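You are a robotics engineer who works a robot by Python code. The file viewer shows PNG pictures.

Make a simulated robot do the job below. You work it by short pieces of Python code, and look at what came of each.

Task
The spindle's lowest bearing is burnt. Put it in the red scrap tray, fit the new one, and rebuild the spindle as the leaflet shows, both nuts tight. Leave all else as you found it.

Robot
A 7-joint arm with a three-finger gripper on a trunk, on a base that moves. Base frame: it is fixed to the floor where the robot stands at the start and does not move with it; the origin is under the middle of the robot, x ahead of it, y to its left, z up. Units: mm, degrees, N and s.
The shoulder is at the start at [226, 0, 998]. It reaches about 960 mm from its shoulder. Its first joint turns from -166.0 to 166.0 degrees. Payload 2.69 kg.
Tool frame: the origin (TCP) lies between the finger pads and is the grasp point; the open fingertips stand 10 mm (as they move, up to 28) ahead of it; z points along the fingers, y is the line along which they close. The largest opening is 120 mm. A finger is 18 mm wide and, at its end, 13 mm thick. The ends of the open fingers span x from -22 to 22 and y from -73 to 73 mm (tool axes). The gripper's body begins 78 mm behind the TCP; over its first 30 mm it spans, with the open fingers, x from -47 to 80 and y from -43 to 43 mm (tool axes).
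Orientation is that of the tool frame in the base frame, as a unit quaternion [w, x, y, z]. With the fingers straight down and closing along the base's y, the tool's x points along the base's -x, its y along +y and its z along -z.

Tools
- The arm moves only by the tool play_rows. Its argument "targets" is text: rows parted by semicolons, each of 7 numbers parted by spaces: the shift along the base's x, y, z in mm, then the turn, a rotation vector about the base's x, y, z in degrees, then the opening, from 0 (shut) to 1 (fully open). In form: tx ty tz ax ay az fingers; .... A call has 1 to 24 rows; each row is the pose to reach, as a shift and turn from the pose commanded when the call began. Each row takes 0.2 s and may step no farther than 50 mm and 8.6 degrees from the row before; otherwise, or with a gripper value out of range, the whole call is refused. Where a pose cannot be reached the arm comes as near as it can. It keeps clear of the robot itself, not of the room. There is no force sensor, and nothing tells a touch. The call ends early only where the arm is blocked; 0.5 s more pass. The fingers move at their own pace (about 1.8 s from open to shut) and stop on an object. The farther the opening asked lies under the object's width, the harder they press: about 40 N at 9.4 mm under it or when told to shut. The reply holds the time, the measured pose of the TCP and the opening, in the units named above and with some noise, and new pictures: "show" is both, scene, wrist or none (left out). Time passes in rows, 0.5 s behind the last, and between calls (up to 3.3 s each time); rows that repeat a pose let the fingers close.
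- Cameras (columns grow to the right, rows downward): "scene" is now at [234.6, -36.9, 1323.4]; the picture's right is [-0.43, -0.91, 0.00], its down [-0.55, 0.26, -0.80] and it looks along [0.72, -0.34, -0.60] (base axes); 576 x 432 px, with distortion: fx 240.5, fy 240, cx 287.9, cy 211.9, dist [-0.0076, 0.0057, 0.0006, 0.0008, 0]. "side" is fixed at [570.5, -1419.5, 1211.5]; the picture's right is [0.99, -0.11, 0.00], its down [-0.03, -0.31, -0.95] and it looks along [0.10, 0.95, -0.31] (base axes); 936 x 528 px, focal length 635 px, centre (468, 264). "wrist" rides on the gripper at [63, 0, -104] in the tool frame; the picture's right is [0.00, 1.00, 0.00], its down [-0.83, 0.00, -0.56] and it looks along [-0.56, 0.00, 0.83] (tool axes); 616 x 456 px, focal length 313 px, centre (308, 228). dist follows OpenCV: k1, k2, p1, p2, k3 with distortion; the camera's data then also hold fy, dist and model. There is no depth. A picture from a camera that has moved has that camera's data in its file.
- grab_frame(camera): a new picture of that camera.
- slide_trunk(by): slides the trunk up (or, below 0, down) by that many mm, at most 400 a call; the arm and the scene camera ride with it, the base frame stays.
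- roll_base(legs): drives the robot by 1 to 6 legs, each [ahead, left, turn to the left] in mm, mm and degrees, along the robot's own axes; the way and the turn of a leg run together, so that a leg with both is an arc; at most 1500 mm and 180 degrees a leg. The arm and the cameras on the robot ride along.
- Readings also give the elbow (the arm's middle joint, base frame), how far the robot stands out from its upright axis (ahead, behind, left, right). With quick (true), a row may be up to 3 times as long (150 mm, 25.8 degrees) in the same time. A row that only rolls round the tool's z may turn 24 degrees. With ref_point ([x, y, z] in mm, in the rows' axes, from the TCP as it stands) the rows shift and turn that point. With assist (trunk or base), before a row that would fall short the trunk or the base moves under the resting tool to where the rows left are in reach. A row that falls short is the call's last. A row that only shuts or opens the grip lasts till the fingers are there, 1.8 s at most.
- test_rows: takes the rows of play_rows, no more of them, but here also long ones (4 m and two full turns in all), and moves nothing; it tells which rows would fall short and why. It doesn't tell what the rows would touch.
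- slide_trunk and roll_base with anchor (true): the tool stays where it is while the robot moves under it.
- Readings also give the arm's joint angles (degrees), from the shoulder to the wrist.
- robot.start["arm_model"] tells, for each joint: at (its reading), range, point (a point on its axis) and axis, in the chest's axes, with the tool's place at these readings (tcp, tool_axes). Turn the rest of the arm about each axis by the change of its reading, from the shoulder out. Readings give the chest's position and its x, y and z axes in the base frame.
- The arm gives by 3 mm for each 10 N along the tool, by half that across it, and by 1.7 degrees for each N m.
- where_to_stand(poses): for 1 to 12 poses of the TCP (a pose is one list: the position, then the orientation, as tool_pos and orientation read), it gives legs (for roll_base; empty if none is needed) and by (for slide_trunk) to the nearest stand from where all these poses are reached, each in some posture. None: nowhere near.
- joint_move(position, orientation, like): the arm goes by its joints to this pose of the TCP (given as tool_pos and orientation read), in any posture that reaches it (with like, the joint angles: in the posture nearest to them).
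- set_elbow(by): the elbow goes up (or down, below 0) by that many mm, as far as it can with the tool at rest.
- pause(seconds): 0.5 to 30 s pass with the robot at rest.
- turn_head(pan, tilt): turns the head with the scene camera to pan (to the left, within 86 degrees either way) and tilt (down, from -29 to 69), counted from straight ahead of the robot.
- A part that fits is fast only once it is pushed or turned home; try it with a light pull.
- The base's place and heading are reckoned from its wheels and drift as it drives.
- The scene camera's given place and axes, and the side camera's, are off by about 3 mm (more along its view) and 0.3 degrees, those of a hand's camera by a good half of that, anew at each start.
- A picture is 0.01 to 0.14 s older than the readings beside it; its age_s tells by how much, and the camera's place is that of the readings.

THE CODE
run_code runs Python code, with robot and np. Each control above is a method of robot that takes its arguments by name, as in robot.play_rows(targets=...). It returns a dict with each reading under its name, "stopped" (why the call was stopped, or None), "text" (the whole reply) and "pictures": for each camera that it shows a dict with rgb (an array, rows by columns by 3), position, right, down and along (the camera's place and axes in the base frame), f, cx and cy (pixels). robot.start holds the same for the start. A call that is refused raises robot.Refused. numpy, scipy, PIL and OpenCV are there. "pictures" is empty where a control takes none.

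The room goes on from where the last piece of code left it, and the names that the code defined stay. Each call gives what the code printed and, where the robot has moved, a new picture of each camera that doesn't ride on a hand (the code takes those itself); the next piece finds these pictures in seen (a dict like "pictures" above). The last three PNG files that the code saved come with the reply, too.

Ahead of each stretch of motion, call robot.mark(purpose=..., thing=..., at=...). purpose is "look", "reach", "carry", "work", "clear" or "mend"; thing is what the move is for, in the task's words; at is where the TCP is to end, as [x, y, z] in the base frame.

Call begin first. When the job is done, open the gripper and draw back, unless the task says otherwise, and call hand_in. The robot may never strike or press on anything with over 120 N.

Request:
begin()

```text
The code runs in /workdir/runs/start0.
time_s: 0.0
tool_pos: [358.0, -286.2, 1078.9]
orientation: [0.0, 0.001, 1.0, 0.0]
finger_gap: 120.0
joint angles: [-1.1, 113.1, 50.0, 114.9, 49.3, 111.8, 49.6]
elbow: [548.9, -23.0, 1159.0]
trunk travel left (down, up): [-575.0, 38.0]
robot x, y, heading: [-2.6, -0.4, -0.2]
stands out: [625.0, 306.0, 306.0, 368.0]
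chest position: [125.8, 0.5, 997.8]
chest axes: [[1.0, 0.0, 0.0], [0.0, 1.0, 0.0], [0.0, 0.0, 1.0]]
head pan, tilt: [-25.2, 37.2]
at 0 s; pictures: scene, side
```

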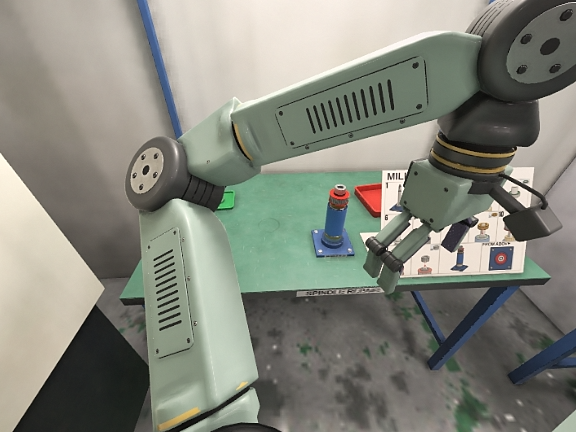

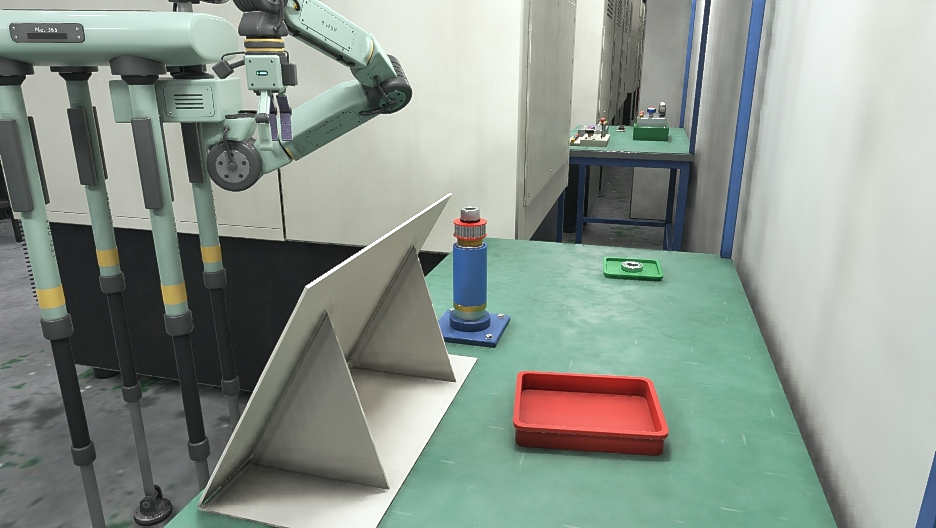

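```python
from PIL import Image
import numpy as np, cv2
print(robot.start.keys())
print(robot.start['arm_model'])
print(robot.start['text'])
P={}
for c in ['scene','side','wrist']:
    r=robot.grab_frame(camera=c)
    print(r.keys())
    p=r['pictures'][c]; P[c]=p
    print({k:v for k,v in p.items() if k!='rgb'}, p['rgb'].shape)
def crop(p,box,s,name):
    rgb=p['rgb'] if isinstance(p,dict) else p
    im=Image.fromarray(rgb).crop(box); im=im.resize((int(im.width*s),int(im.height*s)),Image.LANCZOS); im.save(name)
crop(P['scene'],(290,150,560,310),4,'a.png')
crop(P['side'],(400,180,700,380),4,'b.png')
crop(P['wrist'],(0,0,616,456),2,'c.png')
```

```text
dict_keys(['stopped', 'text', 'time_s', 'tool_pos', 'orientation', 'finger_gap', 'joint angles', 'elbow', 'trunk travel left (down, up)', 'robot x, y, heading', 'stands out', 'chest position', 'chest axes', 'head pan, tilt', 'pictures', 'arm_model'])
{'at': [-1.13, 113.15, 49.95, 114.88, 49.29, 111.78, 49.57], 'range': [[-164.0, 164.0], [-66.0, 124.0], [-147.0, 147.0], [2.0, 147.0], [-164.0, 164.0], [-115.0, 115.0], [-172.0, 172.0]], 'point': [[100.0, 0.0, 100.0], [100.0, 0.0, 0.0], [199.3, 1.9, 42.5], [422.6, -20.7, 162.4], [379.0, -112.9, 226.5], [231.5, -285.8, 317.4], [231.5, -285.9, 247.4]], 'axis': [[0.0, 0.0, -1.0], [0.0196, -0.9998, 0.0], [0.9193, 0.0181, 0.3931], [0.3135, -0.6374, -0.7039], [-0.6026, -0.7064, 0.3713], [0.7608, -0.649, -0.0001], [-0.0003, -0.0002, -1.0]], 'slides': [False, False, False, False, False, False, False], 'tcp': [231.5, -285.9, 82.0], 'tool_axes': [[-1.0, 0.0006, 0.0003], [0.0006, 1.0, -0.0002], [-0.0003, -0.0002, -1.0]]}
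time_s: 0.0
tool_pos: [358.0, -286.2, 1078.9]
orientation: [0.0, 0.001, 1.0, 0.0]
finger_gap: 120.0
joint angles: [-1.1, 113.1, 50.0, 114.9, 49.3, 111.8, 49.6]
elbow: [548.9, -23.0, 1159.0]
trunk travel left (down, up): [-575.0, 38.0]
robot x, y, heading: [-2.6, -0.4, -0.2]
stands out: [625.0, 306.0, 306.0, 368.0]
chest position: [125.8, 0.5, 997.8]
chest axes: [[1.0, 0.0, 0.0], [0.0, 1.0, 0.0], [0.0, 0.0, 1.0]]
head pan, tilt: [-25.2, 37.2]
dict_keys(['stopped', 'text', 'taken', 'pictures'])
{'position': array([ 234.6,  -36.9, 1323.4]), 'right': array([-0.4251, -0.9052,  0.    ]), 'down': array([-0.5477,  0.2572, -0.7962]), 'along': array([ 0.7207, -0.3384, -0.605 ]), 'f': 240.5, 'cx': 287.9, 'cy': 211.9, 'fy': 240.0, 'dist': array([-0.0076,  0.0057,  0.0006,  0.0008,  0.    ]), 'model': 'radial', 'age_s': 0.027} (432, 576, 3)
dict_keys(['stopped', 'text', 'taken', 'pictures'])
{'position': array([  570.5, -1419.5,  1211.5]), 'right': array([ 0.9942, -0.1078,  0.    ]), 'down': array([-0.0331, -0.3057, -0.9515]), 'along': array([ 0.1025,  0.946 , -0.3075]), 'f': 635.3, 'cx': 468.0, 'cy': 264.0, 'age_s': 0.04} (528, 936, 3)
dict_keys(['stopped', 'text', 'taken', 'pictures'])
{'position': array([ 295.4, -285.7, 1184.9]), 'right': array([-0.0032,  1.    , -0.0015]), 'down': array([0.8305, 0.0035, 0.557 ]), 'along': array([ 5.570e-01,  5.000e-04, -8.305e-01]), 'f': 313.1, 'cx': 308.0, 'cy': 228.0, 'age_s': 0.044} (456, 616, 3)
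at 0 s; pictures: a.png, b.png, c.png
```

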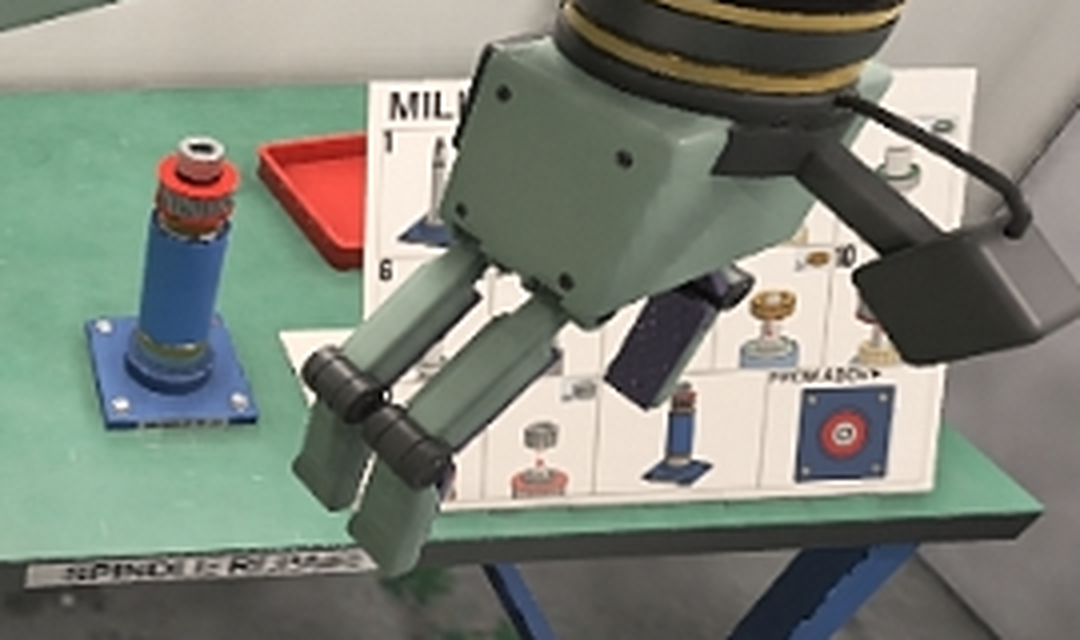

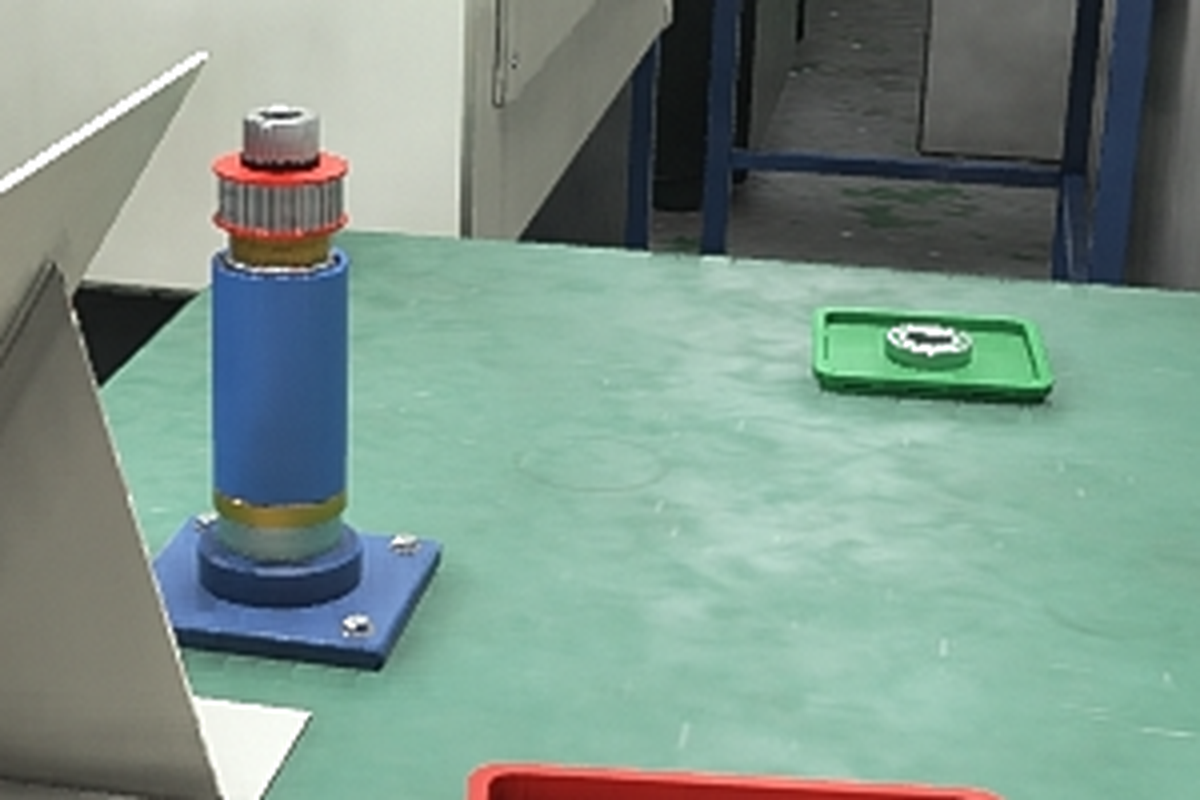

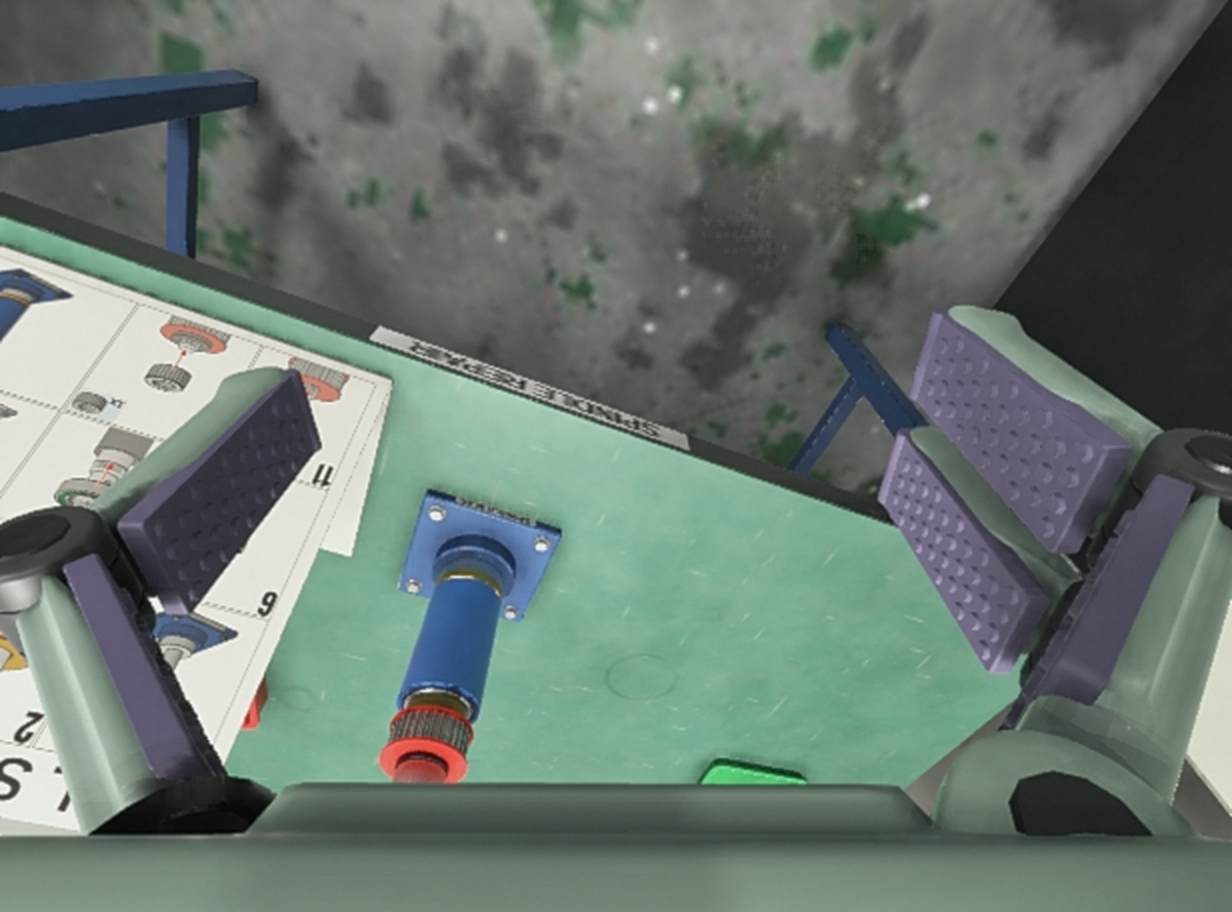

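```python
from scipy.spatial.transform import Rotation as Rot
np.set_printoptions(precision=1,suppress=True)
def ray(p,u,v):
    if 'dist' in p:
        K=np.array([[p['f'],0,p['cx']],[0,p.get('fy',p['f']),p['cy']],[0,0,1]])
        x,y=cv2.undistortPoints(np.array([[[u,v]]],float),K,np.array(p['dist'],float))[0,0]
    else:
        x,y=(u-p['cx'])/p['f'],(v-p['cy'])/p['f']
    d=np.array(p['along'])+x*np.array(p['right'])+y*np.array(p['down'])
    return np.array(p['position'],float),d/np.linalg.norm(d)
def onz(p,u,v,z):
    o,d=ray(p,u,v); return o+d*(z-o[2])/d[2]
def proj(p,X):
    X=np.atleast_2d(X)-np.array(p['position'])
    z=X@np.array(p['along']);x=X@np.array(p['right'])/z;y=X@np.array(p['down'])/z
    if 'dist' in p:
        k1,k2,p1,p2,k3=p['dist'];r2=x*x+y*y;k=1+k1*r2+k2*r2*r2+k3*r2**3
        x,y=x*k+2*p1*x*y+p2*(r2+2*x*x),y*k+p1*(r2+2*y*y)+2*p2*x*y
    return np.stack([p['cx']+p['f']*x,p['cy']+p.get('fy',p['f'])*y],-1).squeeze()
def tri(*obs):
    A=np.zeros((3,3));b=np.zeros(3);R=[]
    for p,u,v in obs:
        o,d=ray(p,u,v);M=np.eye(3)-np.outer(d,d);A+=M;b+=M@o;R.append((M,o))
    X=np.linalg.solve(A,b)
    return X,[round(float(np.linalg.norm(M@(X-o))),1) for M,o in R]
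S,D,W=P['scene'],P['side'],P['wrist']
print('top',tri((S,290+201/4,150+148/4),(D,400+281/4,180+114/4)))
# bolts
print('bolt far-right',tri((S,290+215/4,150+324/4),(D,400+356/4,180+624/4),(W,413/2,587/2)))
print('bolt far-left',tri((S,290+103/4,150+326/4),(D,400+404/4,180+543/4),(W,511/2,613/2)))
print('bolt near-left',tri((S,290+121/4,150+404/4),(D,400+205/4,180+521/4),(W,541/2,545/2)))
print('leaf top-left',tri((S,290+369/4,150+81/4),(D,451,194)))
print('leaf top-right',tri((S,290+976/4,150+69/4),(D,306,288)))
print('leaf bot-right',tri((S,290+934/4,150+490/4),(D,200,508)))
print('leaf foot',tri((S,290+279/4,150+332/4),(D,477,358),(W,351/2,555/2)))
def avg(c,n=8):
    ps=[robot.grab_frame(camera=c)['pictures'][c] for i in range(n)]
    p=dict(ps[-1]); p['rgb']=np.mean([q['rgb'] for q in ps],0).round().astype(np.uint8)
    for k in ['position','right','down','along']: p[k]=np.mean([q[k] for q in ps],0)
    return p
D0=avg('side');S0=avg('scene');W0=avg('wrist')
crop(D0,(430,195,520,355),7,'a.png')
crop(D0,(590,240,680,290),10,'b.png')
crop(W0,(170,230,300,400),7,'c.png')
```

```text
top (array([ 684.7, -407. ,  978.7]), [1.2, 1.2])
bolt far-right (array([ 709.1, -469.2,  777.7]), [1.6, 1.2, 2.8])
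bolt far-left (array([ 744.3, -382.4,  777.3]), [1.8, 2.9, 2.3])
bolt near-left (array([ 658.8, -348.7,  778. ]), [2.4, 3.5, 2.1])
leaf top-left (array([ 645.9, -506.7, 1025. ]), [2.3, 2.3])
leaf top-right (array([ 488.2, -895.7, 1024.6]), [0.6, 0.6])
leaf bot-right (array([ 351. , -839.9,  765.3]), [0.9, 0.9])
leaf foot (array([ 683.8, -522.6,  765.6]), [2.1, 2.3, 1.5])
at 0 s; pictures: a.png, b.png, c.png
```

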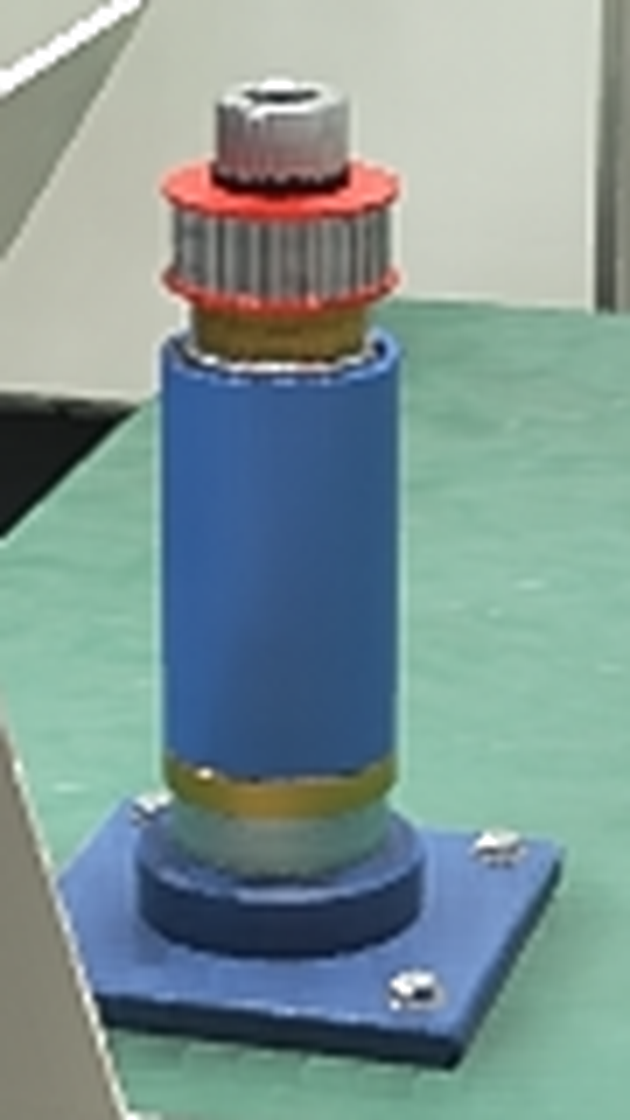

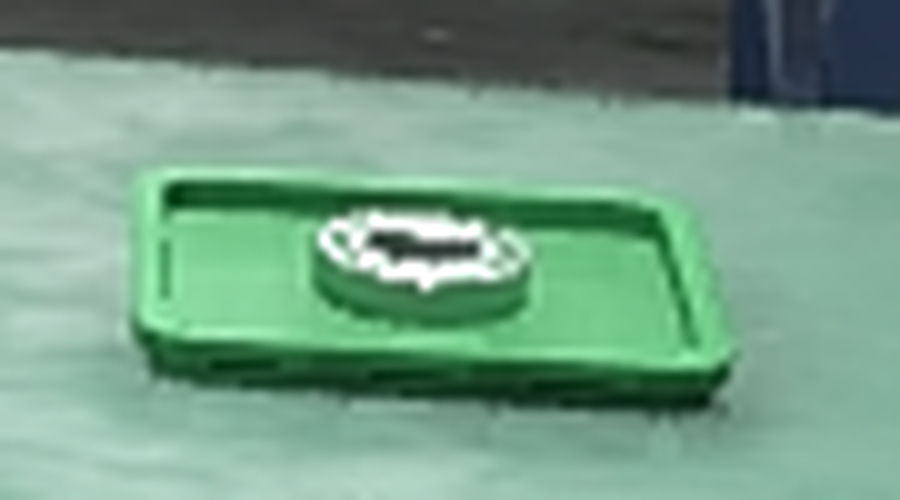

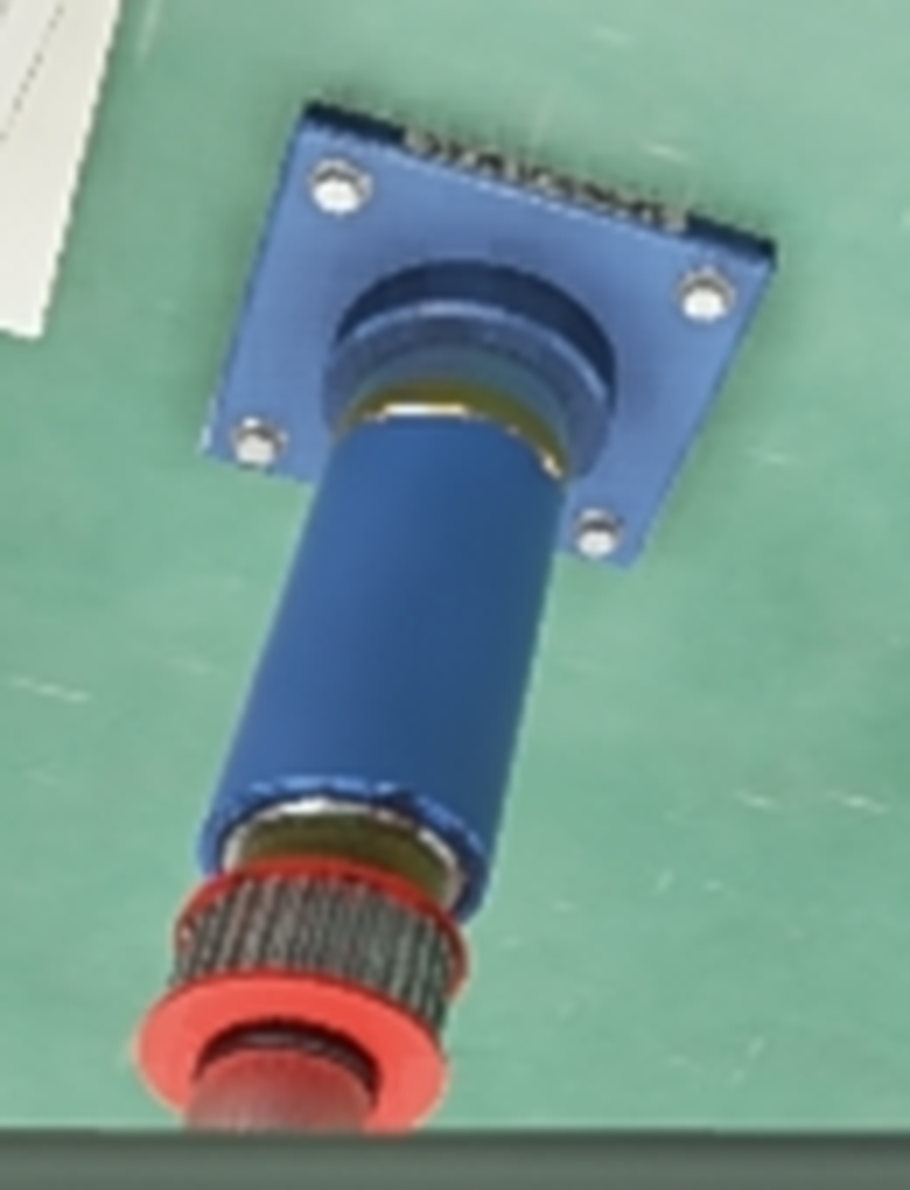

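```python
zt=763
print('green',onz(D,632,264.5,778))
for uv in [(603.5,258),(659,260),(663.5,276),(603.5,273)]: print(' g',onz(D,*uv,778))
for uv in [(517,373),(652,378),(668,434),(513,425)]: print(' red',onz(D,*uv,795))
print('red corner',tri((S,290+259/4,150+147/4),(D,652,378)))
for uv in [(121,299),(550,278),(240,292),(260,173),(380,171)]: print(' edge',onz(S,*uv,zt))
for uv in [(487,238),(732,259),(837,527),(168,527),(426,276)]: print(' edgeD',onz(D,*uv,zt))
print(onz(W,0,110,zt),onz(W,440,260,zt))
def quat(R):
    q=Rot.from_matrix(R).as_quat(); return [float(q[3]),float(q[0]),float(q[1]),float(q[2])]
def q2R(q): return Rot.from_quat([q[1],q[2],q[3],q[0]]).as_matrix()
R0=np.diag([-1.,1,-1])
def Rdown(yaw,tilt=0):
    # yaw: heading that the hand camera looks to; tilt: fingers lean forward
    return Rot.from_euler('z',yaw,degrees=True).as_matrix()@Rot.from_euler('y',-tilt,degrees=True).as_matrix()@R0
poses=[[684,-408,1120]+quat(Rdown(-22)),[684,-408,800]+quat(Rdown(-22)),[1050,-100,780]+quat(Rdown(0)),[760,-730,800]+quat(Rdown(-40))]
print(robot.where_to_stand(poses=poses)['text'])
```

```text
green [1075.5 -128.6  778. ]
 g [1027.7  -74.9  778. ]
 g [1147.9 -103.2  778. ]
 g [1113.7 -211.4  778. ]
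 g [ 994.7 -178.8  778. ]
 red [ 724.  -636.3  795. ]
 red [ 905.4 -670.6  795. ]
 red [ 871.8 -804.3  795. ]
 red [ 695.4 -765.9  795. ]
red corner (array([ 907.4, -665.7,  792.1]), [0.2, 0.2])
 edge [746.8 204.8 763. ]
 edge [ 308.3 -889.   763. ]
 edge [635.2 -83.2 763. ]
 edge [1246.1 -360.8  763. ]
 edge [1012.6 -907.8  763. ]
 edgeD [793.6 175.9 763. ]
 edgeD [1341.7  -68.7  763. ]
 edgeD [ 996.5 -935.6  763. ]
 edgeD [ 327.1 -863.   763. ]
 edgeD [ 620.3 -114.1  763. ]
[ 395.8 -685.5  763. ] [644.5 -55.5 763. ]
legs: [[375.0, -150.0, 0.0]]
by: 0.0
at 0 s; pictures: scene, side
```

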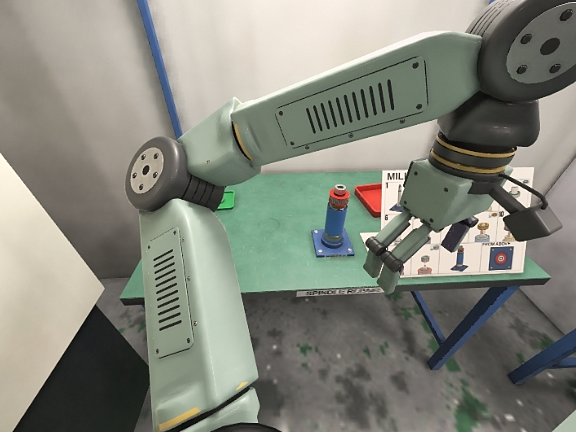

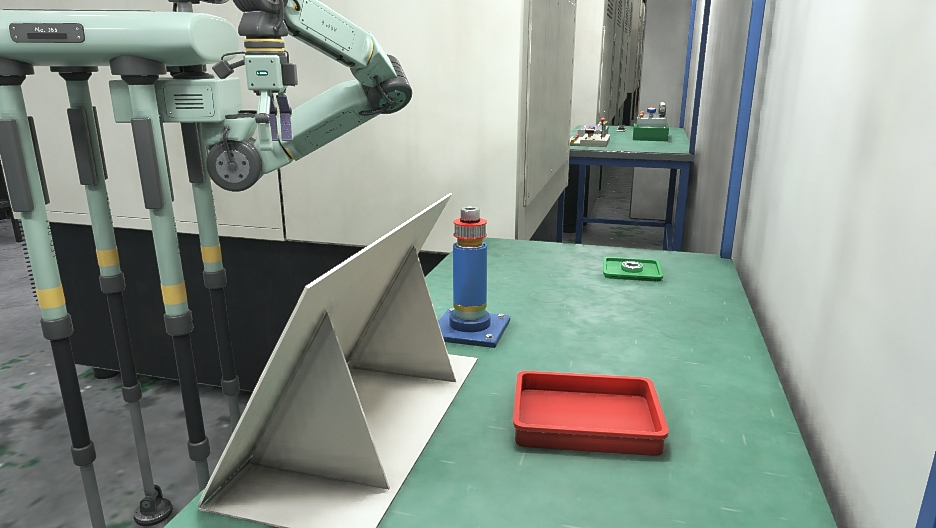

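```python
AM=robot.start['arm_model']
q_at=np.array(AM['at']);JR=np.array(AM['range']);JP=np.array(AM['point']);JA=np.array(AM['axis']);JA=JA/np.linalg.norm(JA,axis=1)[:,None]
T_R=np.array(AM['tool_axes']).T;T_p=np.array(AM['tcp'])
def fk(q,full=False):
    R=np.eye(3);t=np.zeros(3);pts=[];axs=[]
    for i in range(7):
        pts.append(R@JP[i]+t);axs.append(R@JA[i])
        Ri=Rot.from_rotvec(JA[i]*np.radians(q[i]-q_at[i])).as_matrix()
        t=R@(JP[i]-Ri@JP[i])+t;R=R@Ri
    if full: return R@T_p+t,R@T_R,np.array(pts),np.array(axs)
    return R@T_p+t,R@T_R
print(fk(np.zeros(7),True))
# legs
print('rear-left foot',onz(D,153,515,20))
for name,uv in [('RR',(53,298)),('RL',(108,257)),('FR',(174,294)),('FL',(211,253))]:
    print(name,[onz(D,*uv,z).round() for z in (600,700,750)])
nb=np.array([747-308,205+889.]);tb=nb/np.linalg.norm(nb);nb=np.array([tb[1],-tb[0]]);print(nb*1000,tb*1000,np.degrees(np.arctan2(nb[1],nb[0])))
def uv2(u,v,z=None):
    x=u*nb+v*tb
    return x if z is None else np.array([x[0],x[1],z])
def xy2(X): return np.array([X[:2]@nb,X[:2]@tb])
# rectify leaflet
TL=np.array([645.9,-506.7,1025]);TR=np.array([488.2,-895.7,1024.6]);BR=np.array([351,-839.9,765.3]);BL=TL+BR-TR
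def rectify(p,s=3):
    a,b=np.meshgrid(np.linspace(-.02,1.02,420*s),np.linspace(-.02,1.02,300*s))
    X=TL+a[...,None]*(TR-TL)+b[...,None]*(BL-TL)
    uv=proj(p,X.reshape(-1,3)).reshape(300*s,420*s,2).astype(np.float32)
    return cv2.remap(p['rgb'],uv[...,0],uv[...,1],cv2.INTER_CUBIC)
Image.fromarray(rectify(S0)).save('a.png');Image.fromarray(rectify(W0)).save('b.png')
```

```text
(array([ 100.1,   -0. , -955.4]), array([[-1.,  0., -0.],
       [ 0.,  1.,  0.],
       [ 0.,  0., -1.]]), array([[ 100. ,    0. ,  100. ],
       [ 100. ,    0. ,    0. ],
       [ 100. ,   -0. , -108. ],
       [ 135.3,   -0.1, -360. ],
       [ 100.1,   -0. , -475.2],
       [ 100.1,   -0. , -720. ],
       [ 100. ,   -0.1, -790. ]]), array([[ 0.,  0., -1.],
       [-0., -1.,  0.],
       [-0.,  0., -1.],
       [-0., -1., -0.],
       [ 0.,  0., -1.],
       [-0., -1., -0.],
       [-0.,  0., -1.]]))
rear-left foot [-133.   112.4   20. ]
RR [array([-366.,  287.,  600.]), array([-213.,    8.,  700.]), array([-136., -132.,  750.])]
RL [array([-378.,  661.,  600.]), array([-223.,  321.,  700.]), array([-145.,  151.,  750.])]
FR [array([-53., 283., 600.]), array([ 49.,   5., 700.]), array([ 100., -134.,  750.])]
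FL [array([-58., 671., 600.]), array([ 45., 329., 700.]), array([ 96., 158., 750.])]
[ 928.1 -372.4] [372.4 928.1] -21.8645900619707
at 0 s; pictures: a.png, b.png
```

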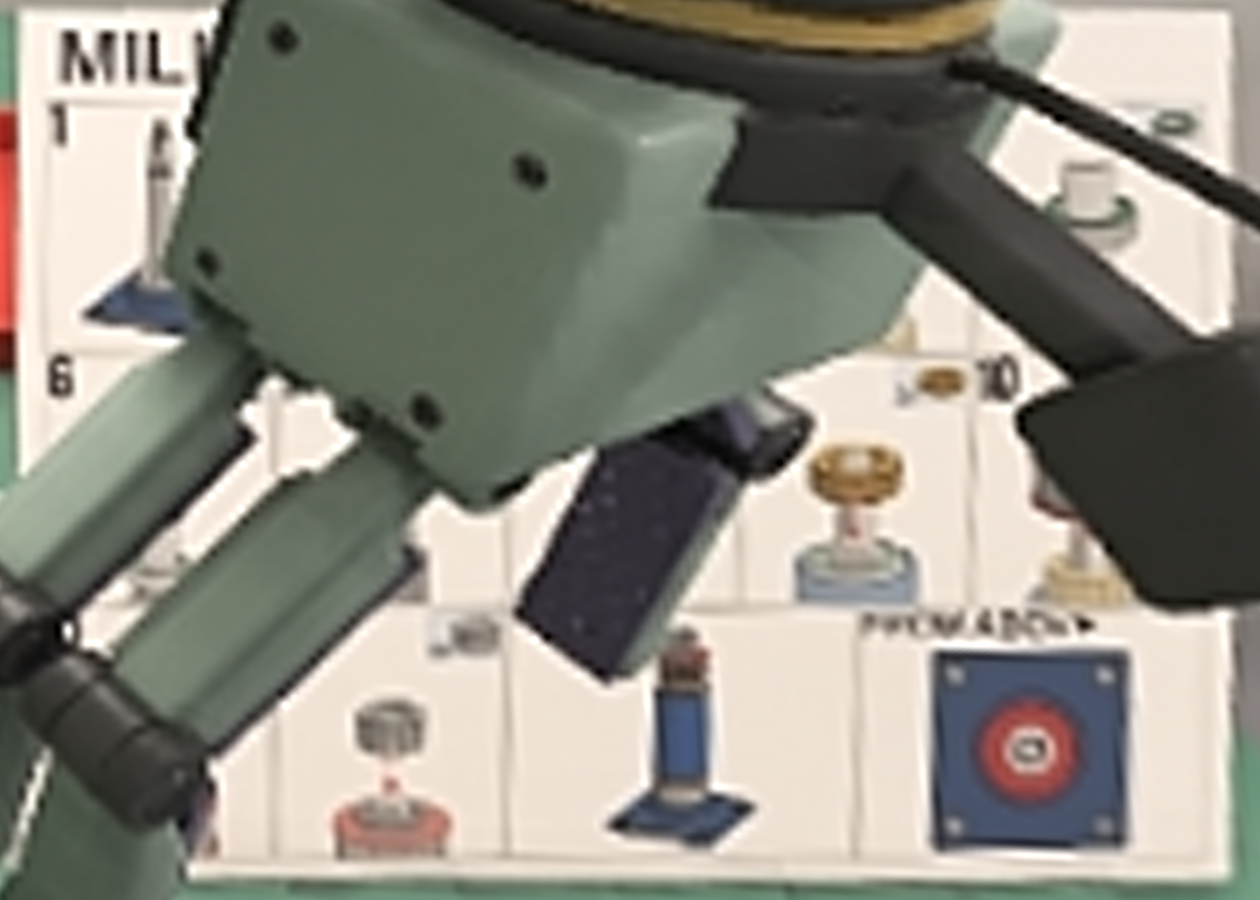

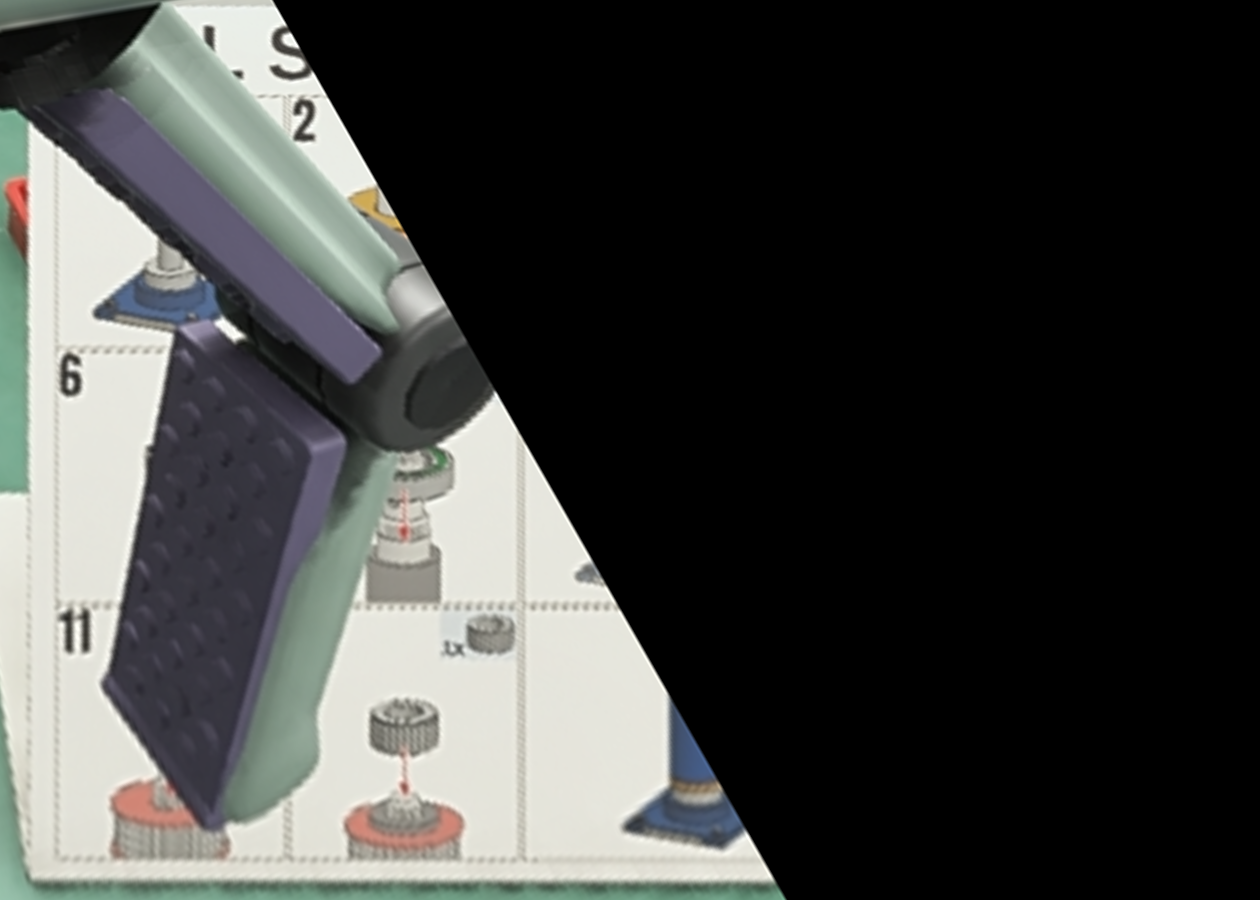

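```python
from scipy.optimize import least_squares
import time
Z0=np.array([[100,0,100],[100,0,0],[100,0,-108],[135.3,0,-360],[100,0,-475.2],[100,0,-720],[100,0,-790.]]);A0=np.array([[0,0,-1],[0,-1,0]]*3+[[0,0,-1]],float)
def rotax(a,t):
    c,s=np.cos(t),np.sin(t)
    if a[2]!=0: s=-s; return np.array([[c,-s,0],[s,c,0],[0,0,1]])
    s=-s; return np.array([[c,0,s],[0,1,0],[-s,0,c]])
def fk2(q,full=False):
    R=np.eye(3);t=np.zeros(3);pts=[]
    for i in range(7):
        pts.append(R@Z0[i]+t)
        Ri=rotax(A0[i],np.radians(q[i]));t=R@(Z0[i]-Ri@Z0[i])+t;R=R@Ri
    if full: return R@np.array([100,0,-955.4])+t,R@R0,np.array(pts)
    return R@np.array([100,0,-955.4])+t,R@R0
print(fk2(q_at))
def Rz(a): return Rot.from_euler('z',a,degrees=True).as_matrix()
def ik(p,R,chest,head,q0,w=0.02):
    C=Rz(head);pl=C.T@(np.array(p)-chest);Rl=C.T@R
    mid=JR.mean(1);half=(JR[:,1]-JR[:,0])/2
    def f(q):
        a,b=fk2(q)
        return np.r_[a-pl,300*Rot.from_matrix(b@Rl.T).as_rotvec(),w*20*((q-mid)/half)**3]
    s=least_squares(f,np.clip(q0,JR[:,0]+.1,JR[:,1]-.1),bounds=(JR[:,0],JR[:,1]),max_nfev=150)
    return s.x,np.linalg.norm(s.fun[:6])
SP=np.array([684.5,-408.])
for (u,v) in [(174,30),(200,0)]:
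  for zc in (998,1036):
    ch=uv2(u+128,v,zc);print('stand',u,v,zc,uv2(u,v))
    for name,p,R in [('top',[*SP,1110],Rdown(-22)),('top',[*SP,990],Rdown(-22)),('top',[*SP,900],Rdown(-22)),('tilt',[*SP,825],Rdown(-22,40)),('tilt',[*SP,1020],Rdown(-22,40)),('green',[1075,-128,795],Rdown(0)),('red',[799,-719,800],Rdown(-45,40)),('lay',uv2(700,100,795),Rdown(-22)),('lay',uv2(900,200,795),Rdown(-22))]:
        q,e=ik(p,R,ch,-22,q_at);print('  ',name,p[2],q.round(),round(e,1))
```

```text
(array([ 231.5, -285.9,   82.1]), array([[-1.,  0., -0.],
       [ 0.,  1., -0.],
       [ 0., -0., -1.]]))
stand 174 30 998 [172.7 -37. ]
   top 1110 [-34. 118.  60.  94.  57. 114. 105.] 0.0
   top 990 [-38. 109.  68. 110.  64. 103. 102.] 0.0
   top 900 [-39. 104.  77. 117.  72.  95. 100.] 0.0
   tilt 825 [-40. 101.  92. 146. 124.  92.  72.] 0.0
   tilt 1020 [-43. 111.  59. 134.  93. 100.  87.] 0.0
   green 795 [-44.  94.  92.  45.  86.  91. 157.] 0.0
   red 800 [ -6.  92.  94.  85. 124.  65. 115.] 0.0
   lay 795.0 [-84.  97.  86. 141.  83.  87. 123.] 0.0
   lay 795.0 [-68.  96.  90.  98.  84.  89. 150.] 0.0
stand 174 30 1036 [172.7 -37. ]
   top 1110 [-36. 115.  62. 100.  58. 110. 104.] 0.0
   top 990 [-39. 107.  71. 113.  67. 100. 101.] 0.0
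   top 900 [-39. 101.  81. 119.  76.  92.  99.] 0.0
   tilt 825 [-38.  99. 100. 145. 131.  90.  69.] 0.0
   tilt 1020 [-43. 109.  64. 138.  98.  98.  84.] 0.0
   green 795 [-44.  91.  93.  46.  88.  88. 157.] 0.0
   red 800 [ -6.  90.  98.  84. 126.  62. 113.] 0.0
   lay 795.0 [-84.  95.  93. 141.  89.  84. 123.] 0.0
   lay 795.0 [-68.  93.  94.  98.  87.  86. 150.] 0.0
stand 200 0 998 [185.6 -74.5]
   top 1110 [-41. 118.  56. 100.  53. 113. 104.] 0.0
   top 990 [-45. 109.  65. 116.  61. 103. 101.] 0.0
   top 900 [-46. 103.  74. 123.  70.  95.  99.] 0.0
   tilt 825 [-43. 102.  90. 147. 120.  92.  73.] 25.2
   tilt 1020 [-50. 111.  54. 140.  89.  99.  87.] 0.0
   green 795 [-50.  94.  92.  51.  86.  91. 157.] 0.0
   red 800 [-12.  92.  94.  95. 125.  67. 112.] 0.0
   lay 795.0 [-93.  97.  85. 144.  82.  87. 129.] 0.0
   lay 795.0 [-74.  96.  90. 101.  84.  89. 153.] 0.0
stand 200 0 1036 [185.6 -74.5]
   top 1110 [-43. 115.  58. 106.  55. 110. 103.] 0.0
   top 990 [-45. 107.  69. 119.  65.  99. 100.] 0.0
   top 900 [-46. 101.  79. 125.  75.  92.  99.] 0.0
   tilt 825 [-41. 100.  99. 147. 128.  91.  70.] 24.4
   tilt 1020 [-50. 109.  59. 144.  94.  97.  84.] 0.0
   green 795 [-51.  91.  93.  52.  87.  88. 157.] 0.0
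   red 800 [-12.  90.  98.  94. 128.  65. 110.] 0.0
   lay 795.0 [-92.  95.  93. 144.  89.  84. 128.] 0.0
   lay 795.0 [-73.  93.  94. 101.  87.  86. 153.] 0.0
at 0 s; pictures: none, as the robot has not moved
```

```python
robot.mark(purpose="reach",thing="the spindle",at=[510,-394,1079])
r=robot.roll_base(legs=[[152,-108,0]]);print(r['text'])
W1=avg('wrist');S1=avg('scene')
Image.fromarray(rectify(S1)).save('a.png');Image.fromarray(rectify(W1)).save('b.png');crop(W1,(0,0,616,456),2,'c.png')
```

```text
time_s: 1.8
tool_pos: [509.0, -391.1, 1080.2]
orientation: [0.0, 0.0, 1.0, 0.0]
finger_gap: 120.0
joint angles: [-1.1, 113.2, 50.0, 114.9, 49.3, 111.8, 49.6]
elbow: [699.5, -125.4, 1161.4]
trunk travel left (down, up): [-575.0, 38.0]
robot x, y, heading: [150.2, -110.1, 0.5]
stands out: [626.0, 306.0, 306.0, 368.0]
chest position: [276.9, -106.5, 998.2]
chest axes: [[1.0, 0.0026, -0.0004], [-0.0026, 1.0, 0.0002], [0.0004, -0.0002, 1.0]]
head pan, tilt: [-25.2, 37.2]
at 2 s; pictures: scene, side, a.png, b.png, c.png
```

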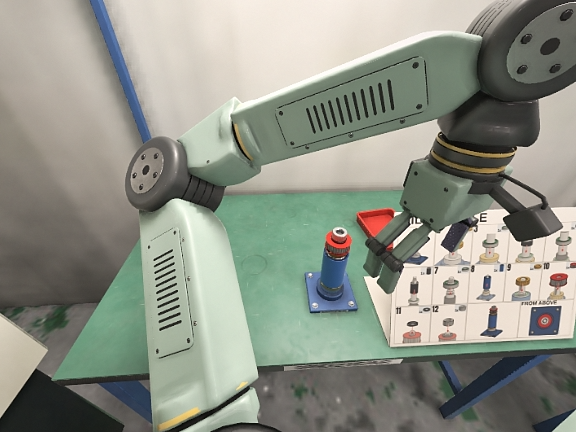

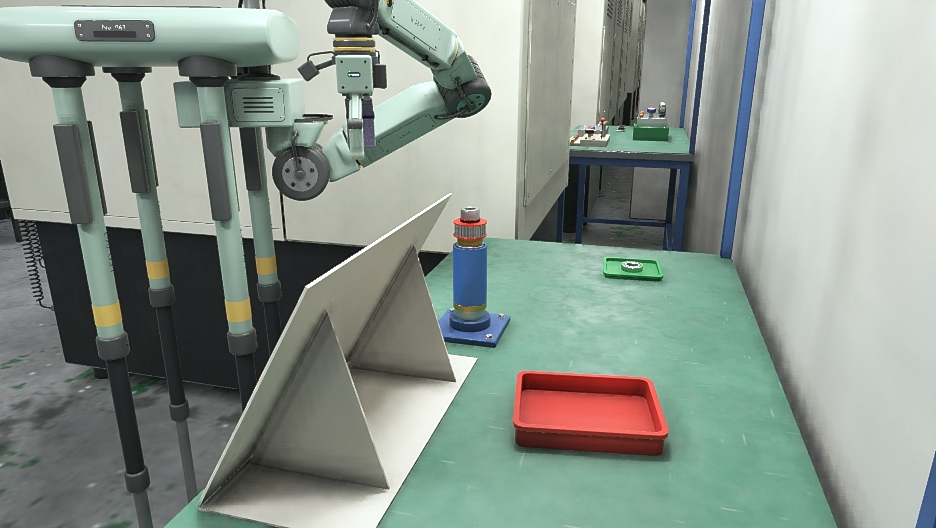

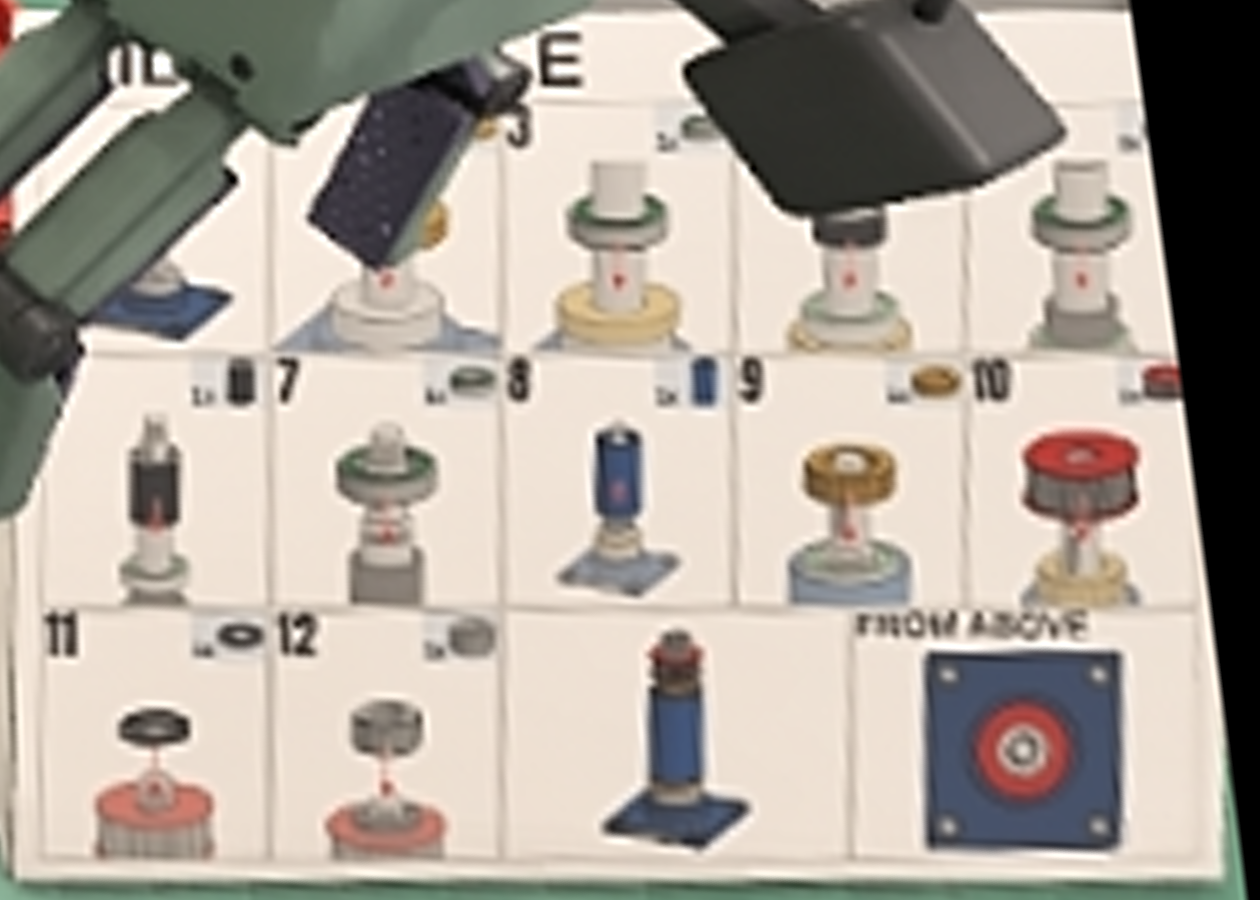

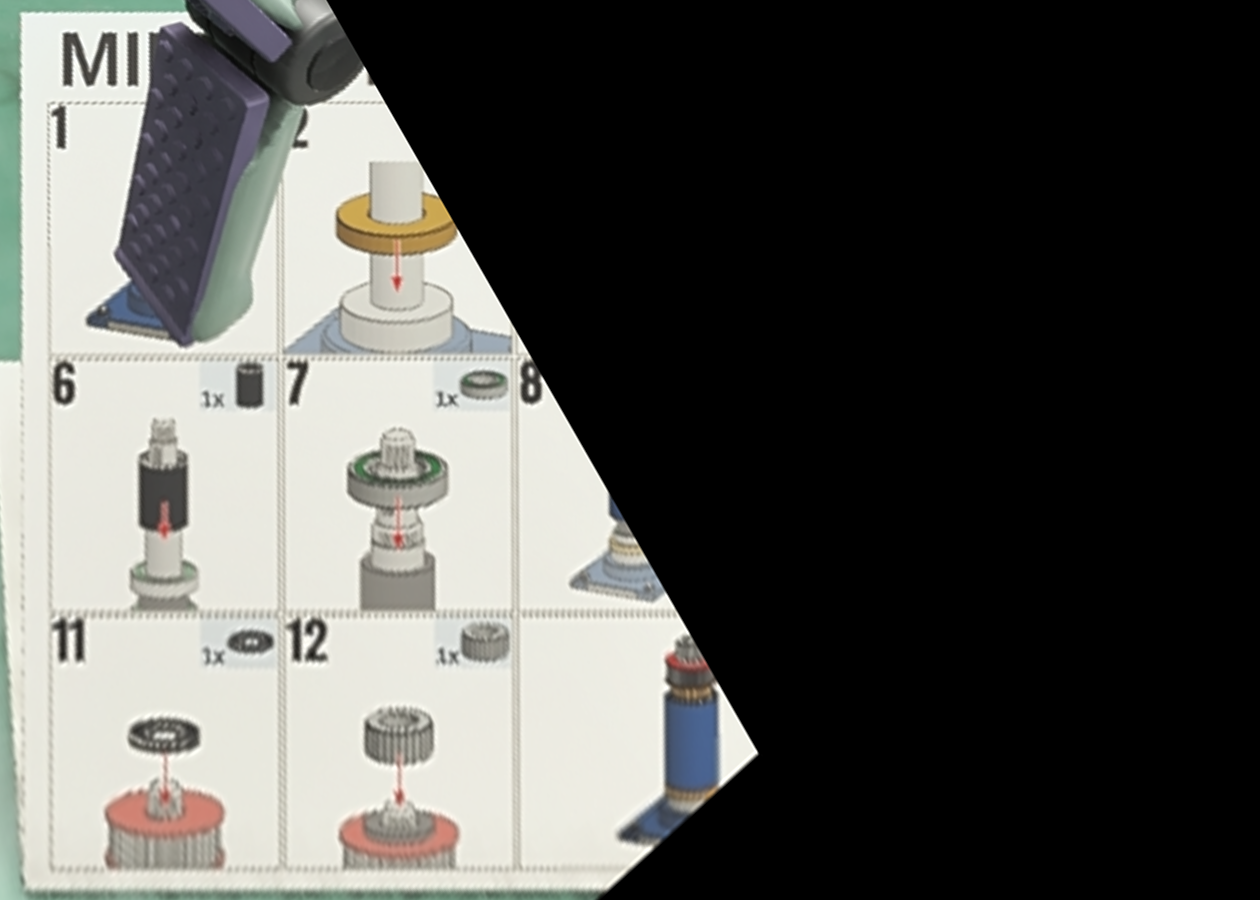

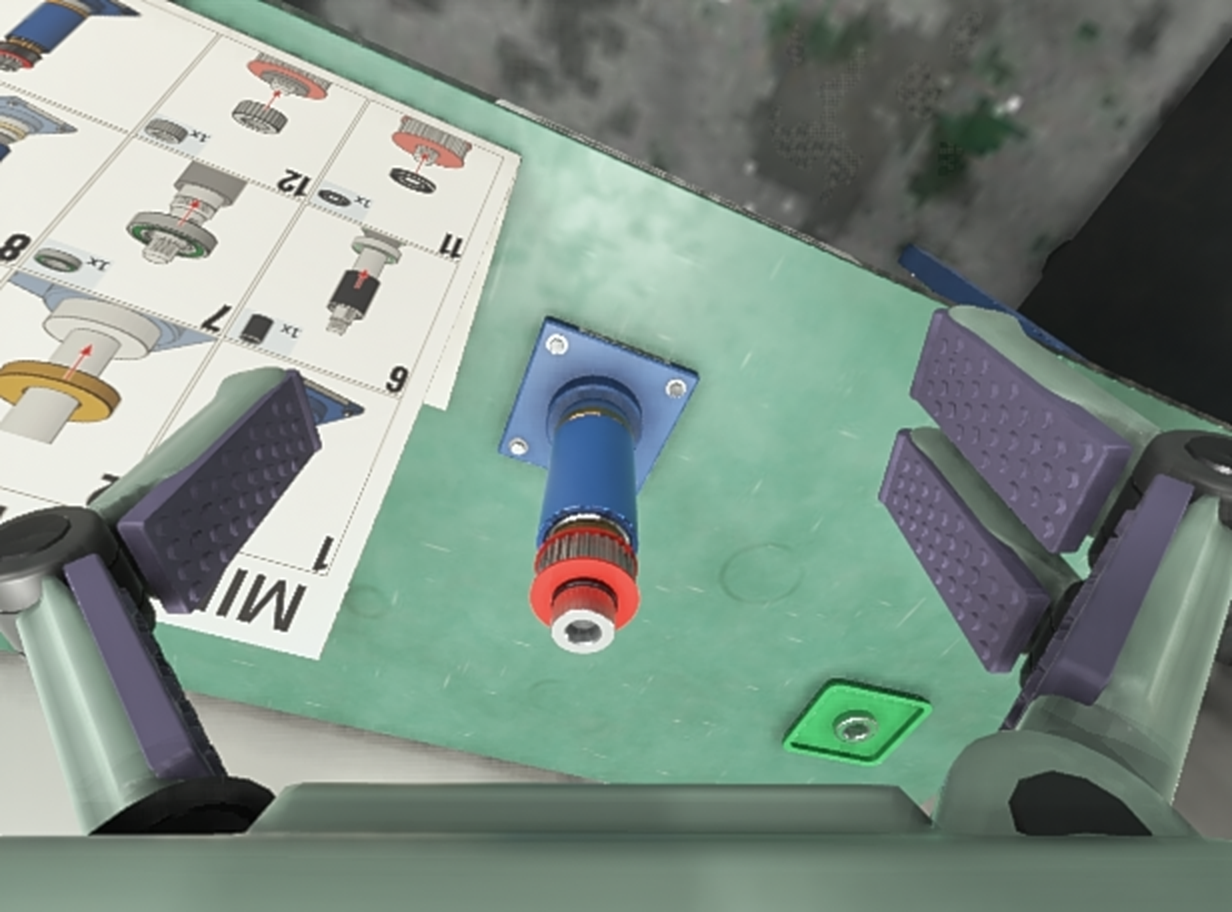

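```python
from PIL import ImageDraw
def circ(c,r,z,n=90):
    a=np.linspace(0,2*np.pi,n+1);return np.stack([c[0]+r*np.cos(a),c[1]+r*np.sin(a),np.full(n+1,float(z))],1)
def view(p,box,s,name=None,curves=(),pts=(),grid=0):
    box=[int(round(b)) for b in box]
    im=Image.fromarray(p['rgb']).crop(box);im=im.resize((int(im.width*s),int(im.height*s)),Image.BICUBIC)
    d=ImageDraw.Draw(im)
    for c in curves:
        uv=(proj(p,c)+0.5-np.array(box[:2]))*s
        for x,y in uv: d.ellipse([x-.8,y-.8,x+.8,y+.8],fill=(255,0,255))
    for X in pts:
        x,y=(proj(p,X)+0.5-np.array(box[:2]))*s;d.line([x-6,y,x+6,y],fill=(255,255,0));d.line([x,y-6,x,y+6],fill=(255,255,0))
    if name: im.save(name)
    return im
def px(box,s,x,y): return box[0]+x/s-0.5,box[1]+y/s-0.5
D1=avg('side')
view(W1,(235,150,365,335),7,'a.png');view(S1,(295,215,370,320),10,'b.png');view(W1,(380,325,480,395),10,'c.png')
for c in (W1,S1): print({k:np.round(v*(1000 if k!='position' else 1),1) for k,v in c.items() if k in('position','right','down','along')})
```

```text
{'position': array([ 447.1, -391.8, 1183.6]), 'right': array([  -7. , 1000. ,   -1.3]), 'down': array([831.3,   6.6, 555.7]), 'along': array([ 555.7,    2.7, -831.4])}
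{'position': array([ 386.2, -143.2, 1323.3]), 'right': array([-422.7, -906.3,    0. ]), 'down': array([-548.7,  256. , -795.9]), 'along': array([ 721.3, -336.4, -605.5])}
at 2 s; pictures: a.png, b.png, c.png
```

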